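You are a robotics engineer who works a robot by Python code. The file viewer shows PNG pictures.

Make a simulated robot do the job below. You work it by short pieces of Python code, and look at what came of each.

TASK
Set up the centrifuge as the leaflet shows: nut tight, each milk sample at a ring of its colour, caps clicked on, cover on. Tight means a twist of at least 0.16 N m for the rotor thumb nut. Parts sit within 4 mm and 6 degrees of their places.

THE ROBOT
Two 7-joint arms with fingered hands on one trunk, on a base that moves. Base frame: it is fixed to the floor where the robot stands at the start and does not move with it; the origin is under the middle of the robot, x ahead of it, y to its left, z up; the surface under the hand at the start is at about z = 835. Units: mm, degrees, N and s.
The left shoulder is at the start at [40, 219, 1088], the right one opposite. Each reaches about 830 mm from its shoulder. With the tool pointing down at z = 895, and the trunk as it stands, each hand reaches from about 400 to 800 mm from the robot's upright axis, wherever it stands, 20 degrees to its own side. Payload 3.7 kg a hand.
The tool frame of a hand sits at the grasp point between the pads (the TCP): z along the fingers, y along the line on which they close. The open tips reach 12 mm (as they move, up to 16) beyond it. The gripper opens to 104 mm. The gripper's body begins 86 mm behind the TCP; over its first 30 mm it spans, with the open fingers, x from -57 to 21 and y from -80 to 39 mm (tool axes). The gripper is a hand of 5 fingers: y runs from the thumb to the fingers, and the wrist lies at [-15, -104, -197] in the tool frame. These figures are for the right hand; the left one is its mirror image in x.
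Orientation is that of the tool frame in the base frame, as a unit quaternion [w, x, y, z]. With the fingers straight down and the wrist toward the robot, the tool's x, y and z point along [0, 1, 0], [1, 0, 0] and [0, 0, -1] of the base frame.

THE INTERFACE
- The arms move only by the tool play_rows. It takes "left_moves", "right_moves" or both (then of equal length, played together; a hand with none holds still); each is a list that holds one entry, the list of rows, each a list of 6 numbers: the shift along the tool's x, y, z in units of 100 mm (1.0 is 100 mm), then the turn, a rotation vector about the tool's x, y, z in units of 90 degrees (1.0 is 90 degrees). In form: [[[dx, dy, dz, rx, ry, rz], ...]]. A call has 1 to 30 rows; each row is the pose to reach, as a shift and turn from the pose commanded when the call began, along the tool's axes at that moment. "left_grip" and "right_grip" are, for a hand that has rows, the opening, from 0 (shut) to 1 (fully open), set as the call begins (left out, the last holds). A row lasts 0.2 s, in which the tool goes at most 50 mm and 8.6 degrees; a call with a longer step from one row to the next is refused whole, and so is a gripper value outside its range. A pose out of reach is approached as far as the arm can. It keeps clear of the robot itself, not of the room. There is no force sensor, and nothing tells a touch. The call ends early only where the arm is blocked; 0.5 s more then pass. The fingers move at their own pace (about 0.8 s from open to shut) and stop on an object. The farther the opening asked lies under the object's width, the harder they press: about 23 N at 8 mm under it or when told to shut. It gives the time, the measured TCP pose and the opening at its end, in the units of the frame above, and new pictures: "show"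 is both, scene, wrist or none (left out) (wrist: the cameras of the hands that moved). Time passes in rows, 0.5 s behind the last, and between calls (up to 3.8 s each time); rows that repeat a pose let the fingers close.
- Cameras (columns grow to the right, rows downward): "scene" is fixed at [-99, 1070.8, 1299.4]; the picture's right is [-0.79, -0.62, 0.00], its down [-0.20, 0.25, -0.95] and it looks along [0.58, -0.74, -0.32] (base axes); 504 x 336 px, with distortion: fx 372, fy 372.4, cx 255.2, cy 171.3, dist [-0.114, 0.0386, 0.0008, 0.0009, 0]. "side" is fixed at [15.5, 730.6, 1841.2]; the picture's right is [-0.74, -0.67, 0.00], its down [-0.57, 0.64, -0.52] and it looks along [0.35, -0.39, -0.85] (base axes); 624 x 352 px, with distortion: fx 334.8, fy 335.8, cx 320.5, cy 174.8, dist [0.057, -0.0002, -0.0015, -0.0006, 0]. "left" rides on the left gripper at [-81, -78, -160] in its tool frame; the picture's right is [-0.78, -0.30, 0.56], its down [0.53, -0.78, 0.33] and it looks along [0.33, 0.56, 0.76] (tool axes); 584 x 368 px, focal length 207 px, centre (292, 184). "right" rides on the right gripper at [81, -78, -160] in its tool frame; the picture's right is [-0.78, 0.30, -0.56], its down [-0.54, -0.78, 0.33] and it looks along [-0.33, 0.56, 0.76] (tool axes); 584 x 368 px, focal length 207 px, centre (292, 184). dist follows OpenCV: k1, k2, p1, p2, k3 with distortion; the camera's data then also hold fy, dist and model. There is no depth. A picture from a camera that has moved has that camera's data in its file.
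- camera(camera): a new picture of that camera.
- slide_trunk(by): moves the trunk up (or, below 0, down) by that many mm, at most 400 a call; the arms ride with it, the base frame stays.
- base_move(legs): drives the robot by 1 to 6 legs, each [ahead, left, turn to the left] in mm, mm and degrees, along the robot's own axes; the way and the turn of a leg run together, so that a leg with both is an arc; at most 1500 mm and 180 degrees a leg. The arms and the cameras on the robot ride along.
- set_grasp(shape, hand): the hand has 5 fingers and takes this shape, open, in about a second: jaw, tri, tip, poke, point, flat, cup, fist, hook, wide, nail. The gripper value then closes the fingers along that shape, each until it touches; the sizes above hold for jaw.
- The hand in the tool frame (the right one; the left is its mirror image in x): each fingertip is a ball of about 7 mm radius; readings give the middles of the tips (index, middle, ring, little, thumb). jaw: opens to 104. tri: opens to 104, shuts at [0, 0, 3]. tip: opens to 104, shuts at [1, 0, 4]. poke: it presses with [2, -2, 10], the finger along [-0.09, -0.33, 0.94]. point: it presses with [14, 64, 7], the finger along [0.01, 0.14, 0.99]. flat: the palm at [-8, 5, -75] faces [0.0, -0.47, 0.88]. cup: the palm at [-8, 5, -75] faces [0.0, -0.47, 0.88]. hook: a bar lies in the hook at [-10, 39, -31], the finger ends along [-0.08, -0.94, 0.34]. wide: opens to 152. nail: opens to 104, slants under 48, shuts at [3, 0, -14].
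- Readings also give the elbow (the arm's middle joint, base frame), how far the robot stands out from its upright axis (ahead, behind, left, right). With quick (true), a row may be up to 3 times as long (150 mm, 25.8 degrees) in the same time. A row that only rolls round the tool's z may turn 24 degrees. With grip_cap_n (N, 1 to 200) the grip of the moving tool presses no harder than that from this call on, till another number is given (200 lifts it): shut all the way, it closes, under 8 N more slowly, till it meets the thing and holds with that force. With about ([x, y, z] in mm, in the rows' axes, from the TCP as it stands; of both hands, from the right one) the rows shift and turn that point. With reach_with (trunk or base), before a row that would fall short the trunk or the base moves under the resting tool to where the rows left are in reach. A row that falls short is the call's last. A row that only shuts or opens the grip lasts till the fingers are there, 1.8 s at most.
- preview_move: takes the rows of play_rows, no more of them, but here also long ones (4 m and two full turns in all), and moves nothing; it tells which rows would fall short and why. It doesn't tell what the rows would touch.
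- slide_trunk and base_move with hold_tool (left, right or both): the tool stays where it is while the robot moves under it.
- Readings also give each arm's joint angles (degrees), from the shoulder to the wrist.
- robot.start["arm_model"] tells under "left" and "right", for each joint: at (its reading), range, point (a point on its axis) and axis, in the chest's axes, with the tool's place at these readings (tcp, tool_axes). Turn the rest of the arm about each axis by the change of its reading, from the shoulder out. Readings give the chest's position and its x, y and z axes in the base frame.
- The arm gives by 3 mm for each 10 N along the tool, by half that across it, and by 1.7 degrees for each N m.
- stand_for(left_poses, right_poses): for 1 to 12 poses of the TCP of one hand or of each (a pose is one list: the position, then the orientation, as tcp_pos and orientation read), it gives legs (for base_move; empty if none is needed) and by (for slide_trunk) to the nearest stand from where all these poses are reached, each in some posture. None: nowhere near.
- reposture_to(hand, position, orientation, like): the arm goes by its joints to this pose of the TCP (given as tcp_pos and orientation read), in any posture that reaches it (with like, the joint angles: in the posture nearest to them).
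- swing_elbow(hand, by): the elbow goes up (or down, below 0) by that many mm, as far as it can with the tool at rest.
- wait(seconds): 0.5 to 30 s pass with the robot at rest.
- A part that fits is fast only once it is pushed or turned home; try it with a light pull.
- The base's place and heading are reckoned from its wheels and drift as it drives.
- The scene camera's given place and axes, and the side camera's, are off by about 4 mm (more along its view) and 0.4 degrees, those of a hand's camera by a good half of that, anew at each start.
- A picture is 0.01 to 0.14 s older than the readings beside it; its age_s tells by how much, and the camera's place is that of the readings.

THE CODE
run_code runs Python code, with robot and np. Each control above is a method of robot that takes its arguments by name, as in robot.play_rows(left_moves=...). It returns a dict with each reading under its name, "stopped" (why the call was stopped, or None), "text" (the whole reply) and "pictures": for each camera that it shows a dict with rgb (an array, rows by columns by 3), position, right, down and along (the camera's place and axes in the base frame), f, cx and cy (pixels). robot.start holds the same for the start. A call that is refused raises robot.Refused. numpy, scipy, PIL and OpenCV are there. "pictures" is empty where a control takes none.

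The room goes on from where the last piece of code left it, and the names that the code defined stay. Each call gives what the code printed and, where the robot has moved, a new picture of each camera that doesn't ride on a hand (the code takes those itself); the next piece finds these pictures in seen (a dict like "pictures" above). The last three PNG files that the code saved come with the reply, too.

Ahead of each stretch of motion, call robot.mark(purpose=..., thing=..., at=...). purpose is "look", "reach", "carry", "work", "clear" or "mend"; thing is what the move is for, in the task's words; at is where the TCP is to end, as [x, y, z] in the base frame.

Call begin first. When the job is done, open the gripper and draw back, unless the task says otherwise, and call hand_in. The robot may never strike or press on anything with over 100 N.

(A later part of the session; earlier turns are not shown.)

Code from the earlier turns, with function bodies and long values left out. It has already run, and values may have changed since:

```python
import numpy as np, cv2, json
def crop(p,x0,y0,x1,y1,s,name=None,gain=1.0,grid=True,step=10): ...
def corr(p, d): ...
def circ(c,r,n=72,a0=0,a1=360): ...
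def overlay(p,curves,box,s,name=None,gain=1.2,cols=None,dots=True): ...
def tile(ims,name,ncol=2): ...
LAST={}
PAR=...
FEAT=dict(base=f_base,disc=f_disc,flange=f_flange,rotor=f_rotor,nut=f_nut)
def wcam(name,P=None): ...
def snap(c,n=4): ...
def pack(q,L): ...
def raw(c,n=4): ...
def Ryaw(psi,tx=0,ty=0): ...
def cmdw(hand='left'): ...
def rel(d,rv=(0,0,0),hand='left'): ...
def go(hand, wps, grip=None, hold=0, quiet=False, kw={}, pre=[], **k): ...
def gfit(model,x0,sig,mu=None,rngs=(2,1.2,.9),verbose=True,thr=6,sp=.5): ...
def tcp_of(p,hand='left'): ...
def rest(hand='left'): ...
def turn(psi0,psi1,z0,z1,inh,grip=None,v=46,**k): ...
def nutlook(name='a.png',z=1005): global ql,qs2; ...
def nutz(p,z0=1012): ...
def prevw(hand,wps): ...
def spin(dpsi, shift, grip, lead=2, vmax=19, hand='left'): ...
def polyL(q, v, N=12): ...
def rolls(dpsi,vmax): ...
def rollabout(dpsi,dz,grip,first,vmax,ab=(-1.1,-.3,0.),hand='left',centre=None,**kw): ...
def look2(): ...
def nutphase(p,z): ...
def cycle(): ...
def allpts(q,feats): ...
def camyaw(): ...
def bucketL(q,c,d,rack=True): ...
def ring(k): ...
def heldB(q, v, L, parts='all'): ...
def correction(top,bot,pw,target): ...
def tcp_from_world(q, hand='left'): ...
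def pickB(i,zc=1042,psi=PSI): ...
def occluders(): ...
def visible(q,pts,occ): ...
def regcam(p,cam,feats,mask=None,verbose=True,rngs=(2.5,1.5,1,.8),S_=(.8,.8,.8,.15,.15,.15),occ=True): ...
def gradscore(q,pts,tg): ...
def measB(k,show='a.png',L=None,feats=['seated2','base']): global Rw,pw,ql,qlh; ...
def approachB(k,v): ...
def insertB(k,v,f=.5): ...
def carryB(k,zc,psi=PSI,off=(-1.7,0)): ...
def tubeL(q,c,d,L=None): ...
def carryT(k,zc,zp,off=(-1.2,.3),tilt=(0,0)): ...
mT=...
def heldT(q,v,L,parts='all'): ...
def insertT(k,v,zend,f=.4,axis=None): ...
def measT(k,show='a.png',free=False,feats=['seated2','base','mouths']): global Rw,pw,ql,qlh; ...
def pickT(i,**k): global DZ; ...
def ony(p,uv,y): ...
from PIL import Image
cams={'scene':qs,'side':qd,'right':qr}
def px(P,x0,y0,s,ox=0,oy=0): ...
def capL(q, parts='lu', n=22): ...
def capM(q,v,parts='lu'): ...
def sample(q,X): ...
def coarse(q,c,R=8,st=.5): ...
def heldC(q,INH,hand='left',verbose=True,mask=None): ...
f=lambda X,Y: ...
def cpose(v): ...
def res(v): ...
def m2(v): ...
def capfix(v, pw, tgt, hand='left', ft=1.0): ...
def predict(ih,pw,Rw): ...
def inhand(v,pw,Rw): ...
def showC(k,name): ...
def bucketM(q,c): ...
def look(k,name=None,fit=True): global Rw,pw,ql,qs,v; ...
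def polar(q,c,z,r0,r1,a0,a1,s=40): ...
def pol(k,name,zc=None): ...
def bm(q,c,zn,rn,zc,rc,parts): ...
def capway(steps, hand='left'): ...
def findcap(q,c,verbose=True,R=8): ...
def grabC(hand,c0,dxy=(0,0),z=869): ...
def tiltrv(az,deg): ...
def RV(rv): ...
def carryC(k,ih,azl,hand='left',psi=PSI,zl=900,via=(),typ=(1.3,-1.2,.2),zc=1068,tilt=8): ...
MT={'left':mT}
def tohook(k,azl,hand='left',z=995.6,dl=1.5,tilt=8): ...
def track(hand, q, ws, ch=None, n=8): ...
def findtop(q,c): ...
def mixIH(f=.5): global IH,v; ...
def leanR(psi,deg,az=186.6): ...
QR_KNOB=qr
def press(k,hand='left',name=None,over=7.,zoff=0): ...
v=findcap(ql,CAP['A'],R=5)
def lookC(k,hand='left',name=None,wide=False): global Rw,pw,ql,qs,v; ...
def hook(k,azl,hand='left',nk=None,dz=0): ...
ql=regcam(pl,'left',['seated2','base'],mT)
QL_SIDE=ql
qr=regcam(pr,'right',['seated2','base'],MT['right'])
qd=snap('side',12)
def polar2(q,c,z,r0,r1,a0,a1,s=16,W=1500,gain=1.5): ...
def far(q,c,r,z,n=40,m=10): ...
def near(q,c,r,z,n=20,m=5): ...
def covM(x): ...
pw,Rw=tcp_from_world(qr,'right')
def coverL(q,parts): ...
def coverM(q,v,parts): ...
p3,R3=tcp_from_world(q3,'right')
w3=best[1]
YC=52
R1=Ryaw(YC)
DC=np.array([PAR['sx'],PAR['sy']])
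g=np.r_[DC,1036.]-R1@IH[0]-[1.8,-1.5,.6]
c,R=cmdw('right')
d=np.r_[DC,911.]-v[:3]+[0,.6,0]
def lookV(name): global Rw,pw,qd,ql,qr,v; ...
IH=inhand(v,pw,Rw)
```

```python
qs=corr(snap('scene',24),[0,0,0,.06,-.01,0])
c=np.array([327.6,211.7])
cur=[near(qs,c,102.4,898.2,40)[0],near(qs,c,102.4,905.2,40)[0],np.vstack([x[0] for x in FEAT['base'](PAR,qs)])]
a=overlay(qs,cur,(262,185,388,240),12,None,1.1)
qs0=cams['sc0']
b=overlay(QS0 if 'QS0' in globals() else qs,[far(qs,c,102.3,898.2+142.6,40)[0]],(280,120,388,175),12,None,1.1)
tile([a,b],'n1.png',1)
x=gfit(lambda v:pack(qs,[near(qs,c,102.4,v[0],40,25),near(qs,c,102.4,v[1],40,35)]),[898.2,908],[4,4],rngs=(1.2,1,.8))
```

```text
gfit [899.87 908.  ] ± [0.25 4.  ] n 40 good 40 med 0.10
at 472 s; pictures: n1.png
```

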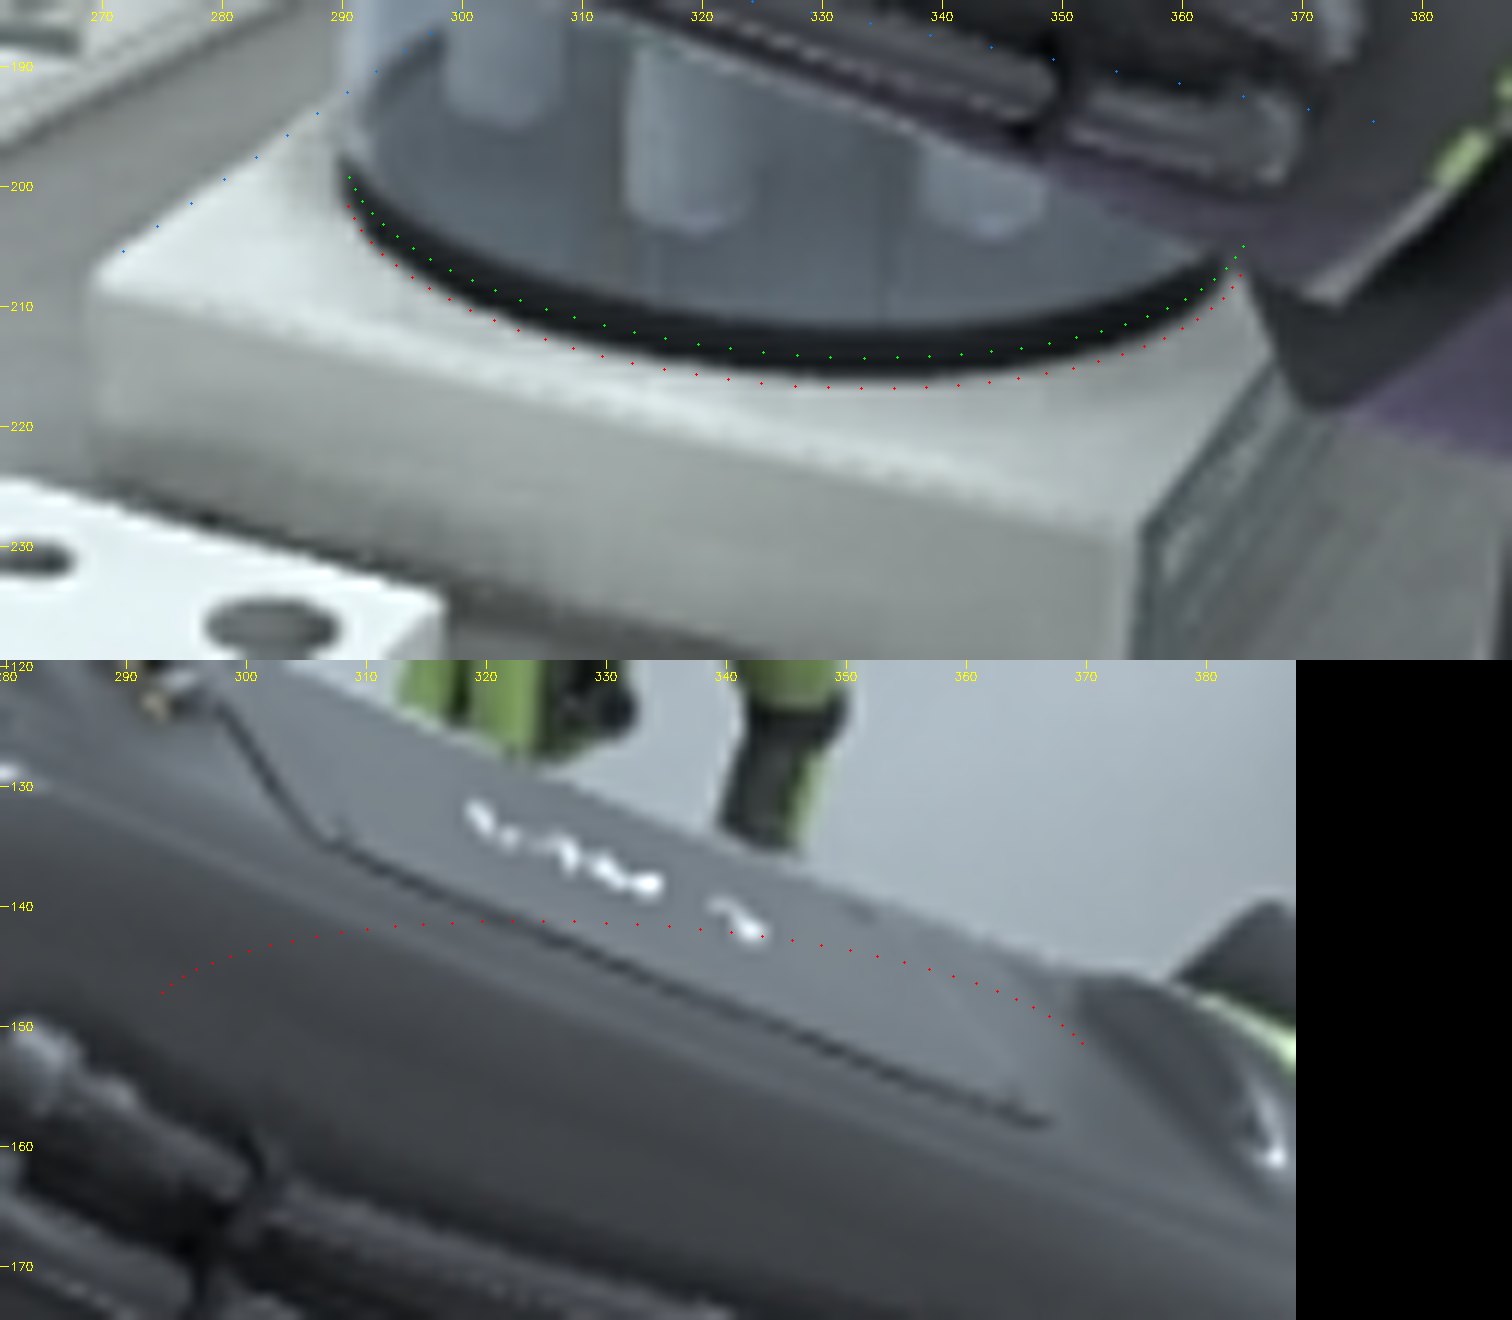

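```python
q0=corr(wcam('sc0',PAR),[0,0,0,.06,-.01,0])
for n,q in (('left side',QL_SIDE),('right',QR_KNOB),('scene at start',q0)):
    print(n,end=''); gfit(lambda v:pack(q,[near(q,DC,96.09,v[0],40,25)]),[899.5],[4],rngs=(1.2,1,.8))
```

```text
left side gfit [899.05] ± [0.31] n 40 good 40 med 0.00
right gfit [900.03] ± [0.26] n 37 good 37 med 0.10
scene at start gfit [899.27] ± [0.24] n 40 good 40 med 0.09
at 472 s; pictures: none, as the robot has not moved
```

```python
robot.mark(purpose='clear',thing='cover',at=[345.,-20.,1150.])
c,R=cmdw('right')
go('right',[([c[0],c[1],1135,R],25),[345,-20,1150,48]],grip=.6,pre=[[0,0,2.5],[0,0,3.5],[0,0,4]],blend=[30,0],acc=.22)
print(LAST['right_elbow'])
pr=raw('right',10); pl=raw('left',10); qd=snap('side',12); qs=corr(snap('scene',16),[0,0,0,.06,-.01,0])
ql=regcam(pl,'left',['base'],mT); qr=regcam(pr,'right',['base'],MT['right'])
v=gfit(lambda v:coverM(qr,v,'tbk')+coverM(ql,v,'b')+coverM(qd,v,'tb')+coverM(qs,v,'b'),[327.3,211.6,900,0,0],[4,4,2,2,2],rngs=(1.6,1.2,1)); print('off',v[:2]-DC)
Image.fromarray(qd['rgb']).resize((1248,704),Image.LANCZOS).save('p1.png')
tile([crop(qr,40,0,290,200,4,None,1.4),crop(ql,350,0,584,200,4,None,1.4)],'p2.png',2)
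```

```text
14 rows t 475.2 right tcp [ 348.3   -19.94 1148.1 ] yaw 48.2 zaxis [0.12 0.32] | cmd [ 345.  -20. 1150.] yaw 48.0 w 64.6 stopped None
   tips [[9.2, 38.1, 3.8], [-9.1, 38.8, 3.5], [-24.5, -7.2, -55.0], [-36.6, -8.1, -61.9], [-0.3, -40.2, 3.1]] q [122.  75. -74. 106. 120. -94.  -4.]
[118.0, -236.9, 1146.0]
   reg left [-0.22 -0.01 -0.38  0.02  0.04 -0.01] 15 0.21
   reg right [ 0.03  0.1   0.37 -0.01  0.03 -0.06] 24 0.1
 gfit [328.3  211.67 900.06  -0.25   0.19] ± [0.19 0.15 0.11 0.12 0.12] n 288 good 242 med 0.11
off [1.17 0.02]
at 475 s; pictures: scene, side, p1.png, p2.png
```

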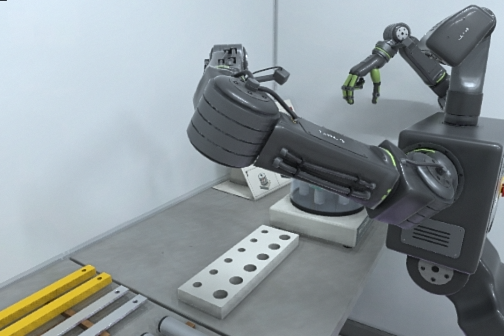

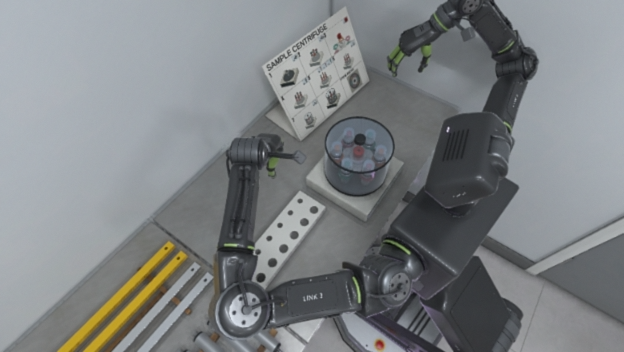

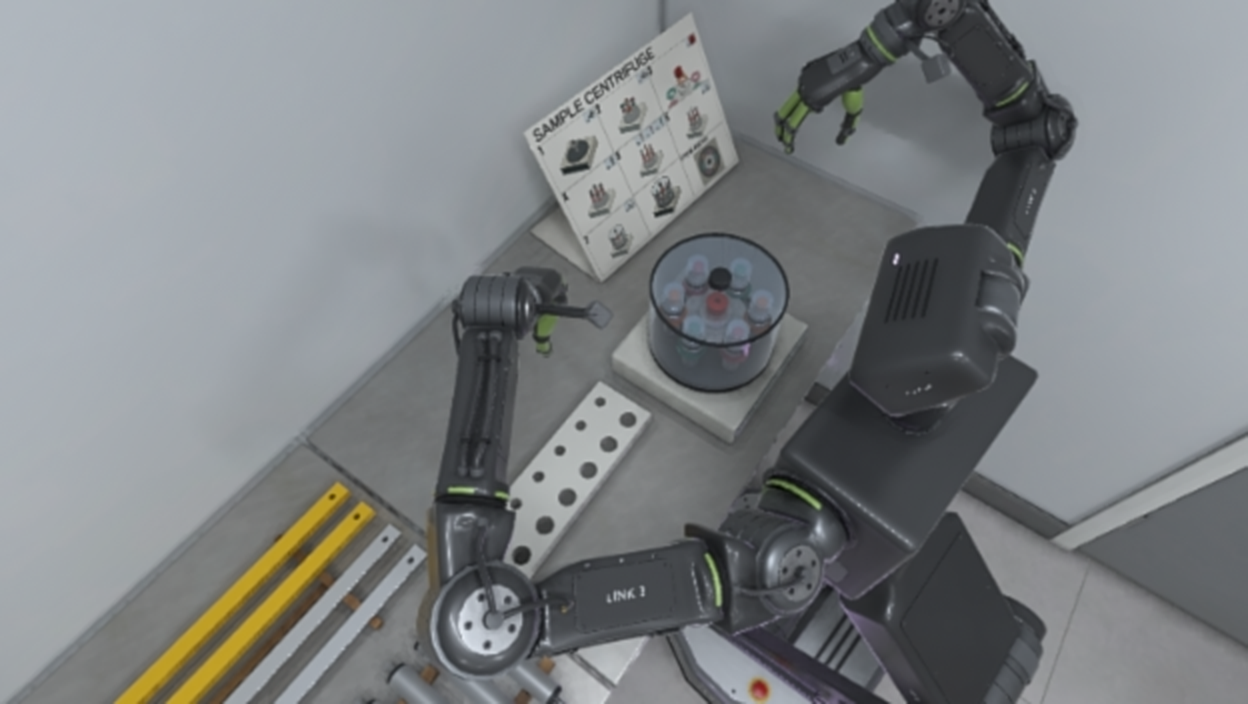

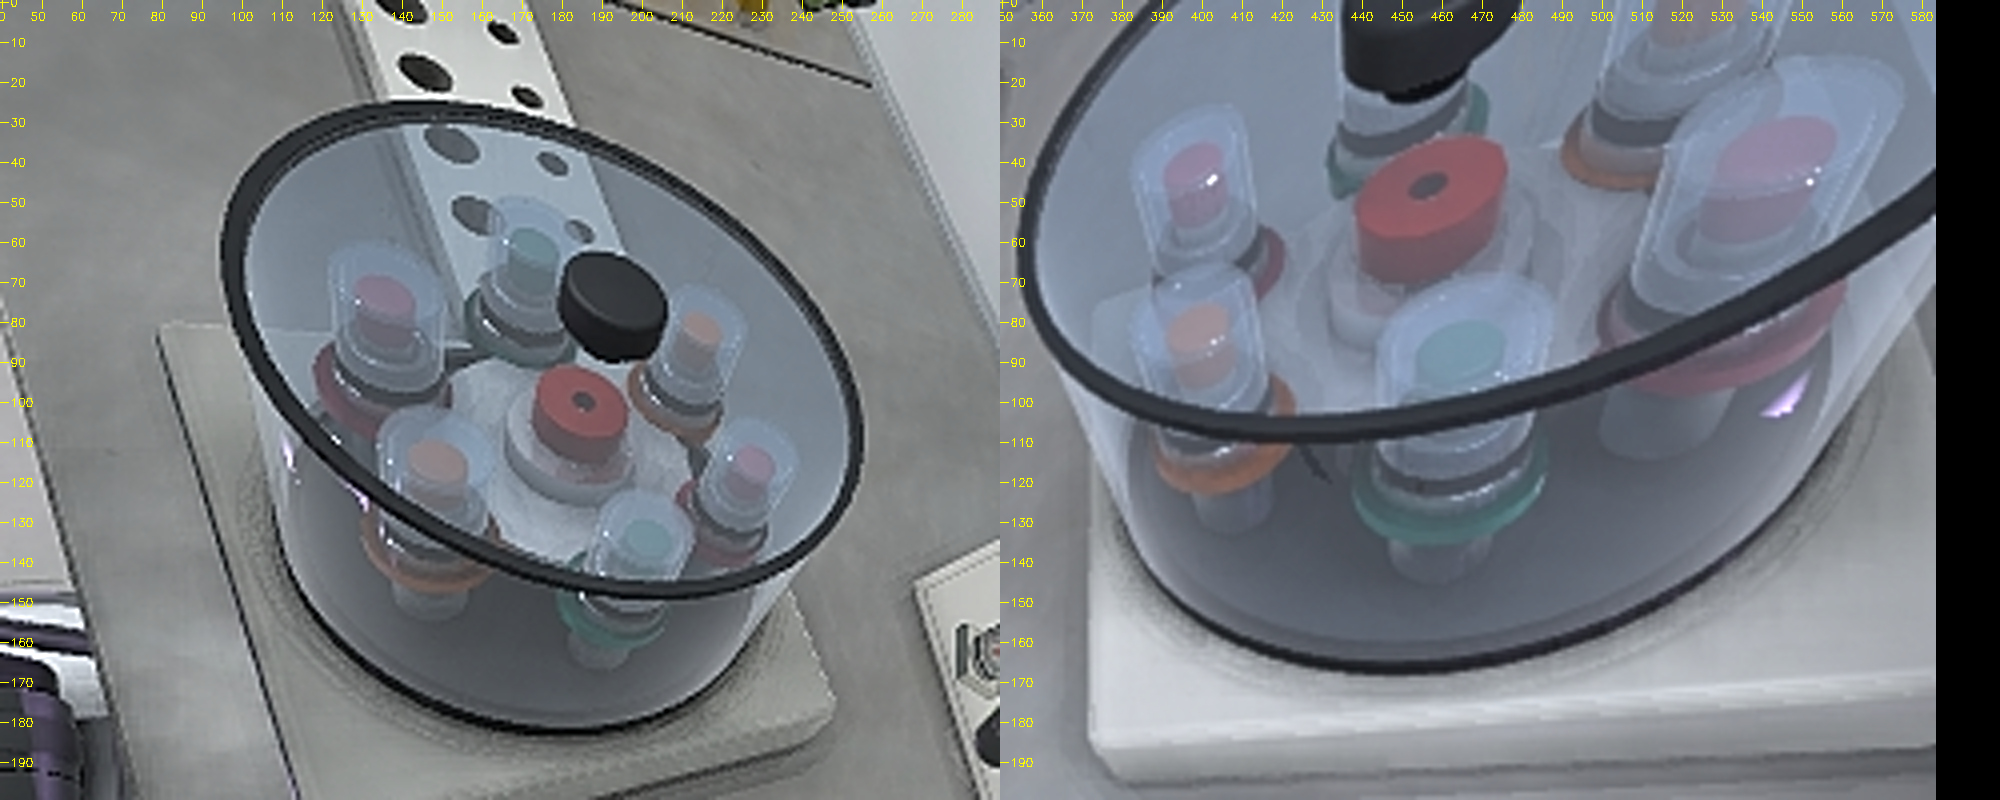

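Request:
hand_in()

```text
Handed in.
```

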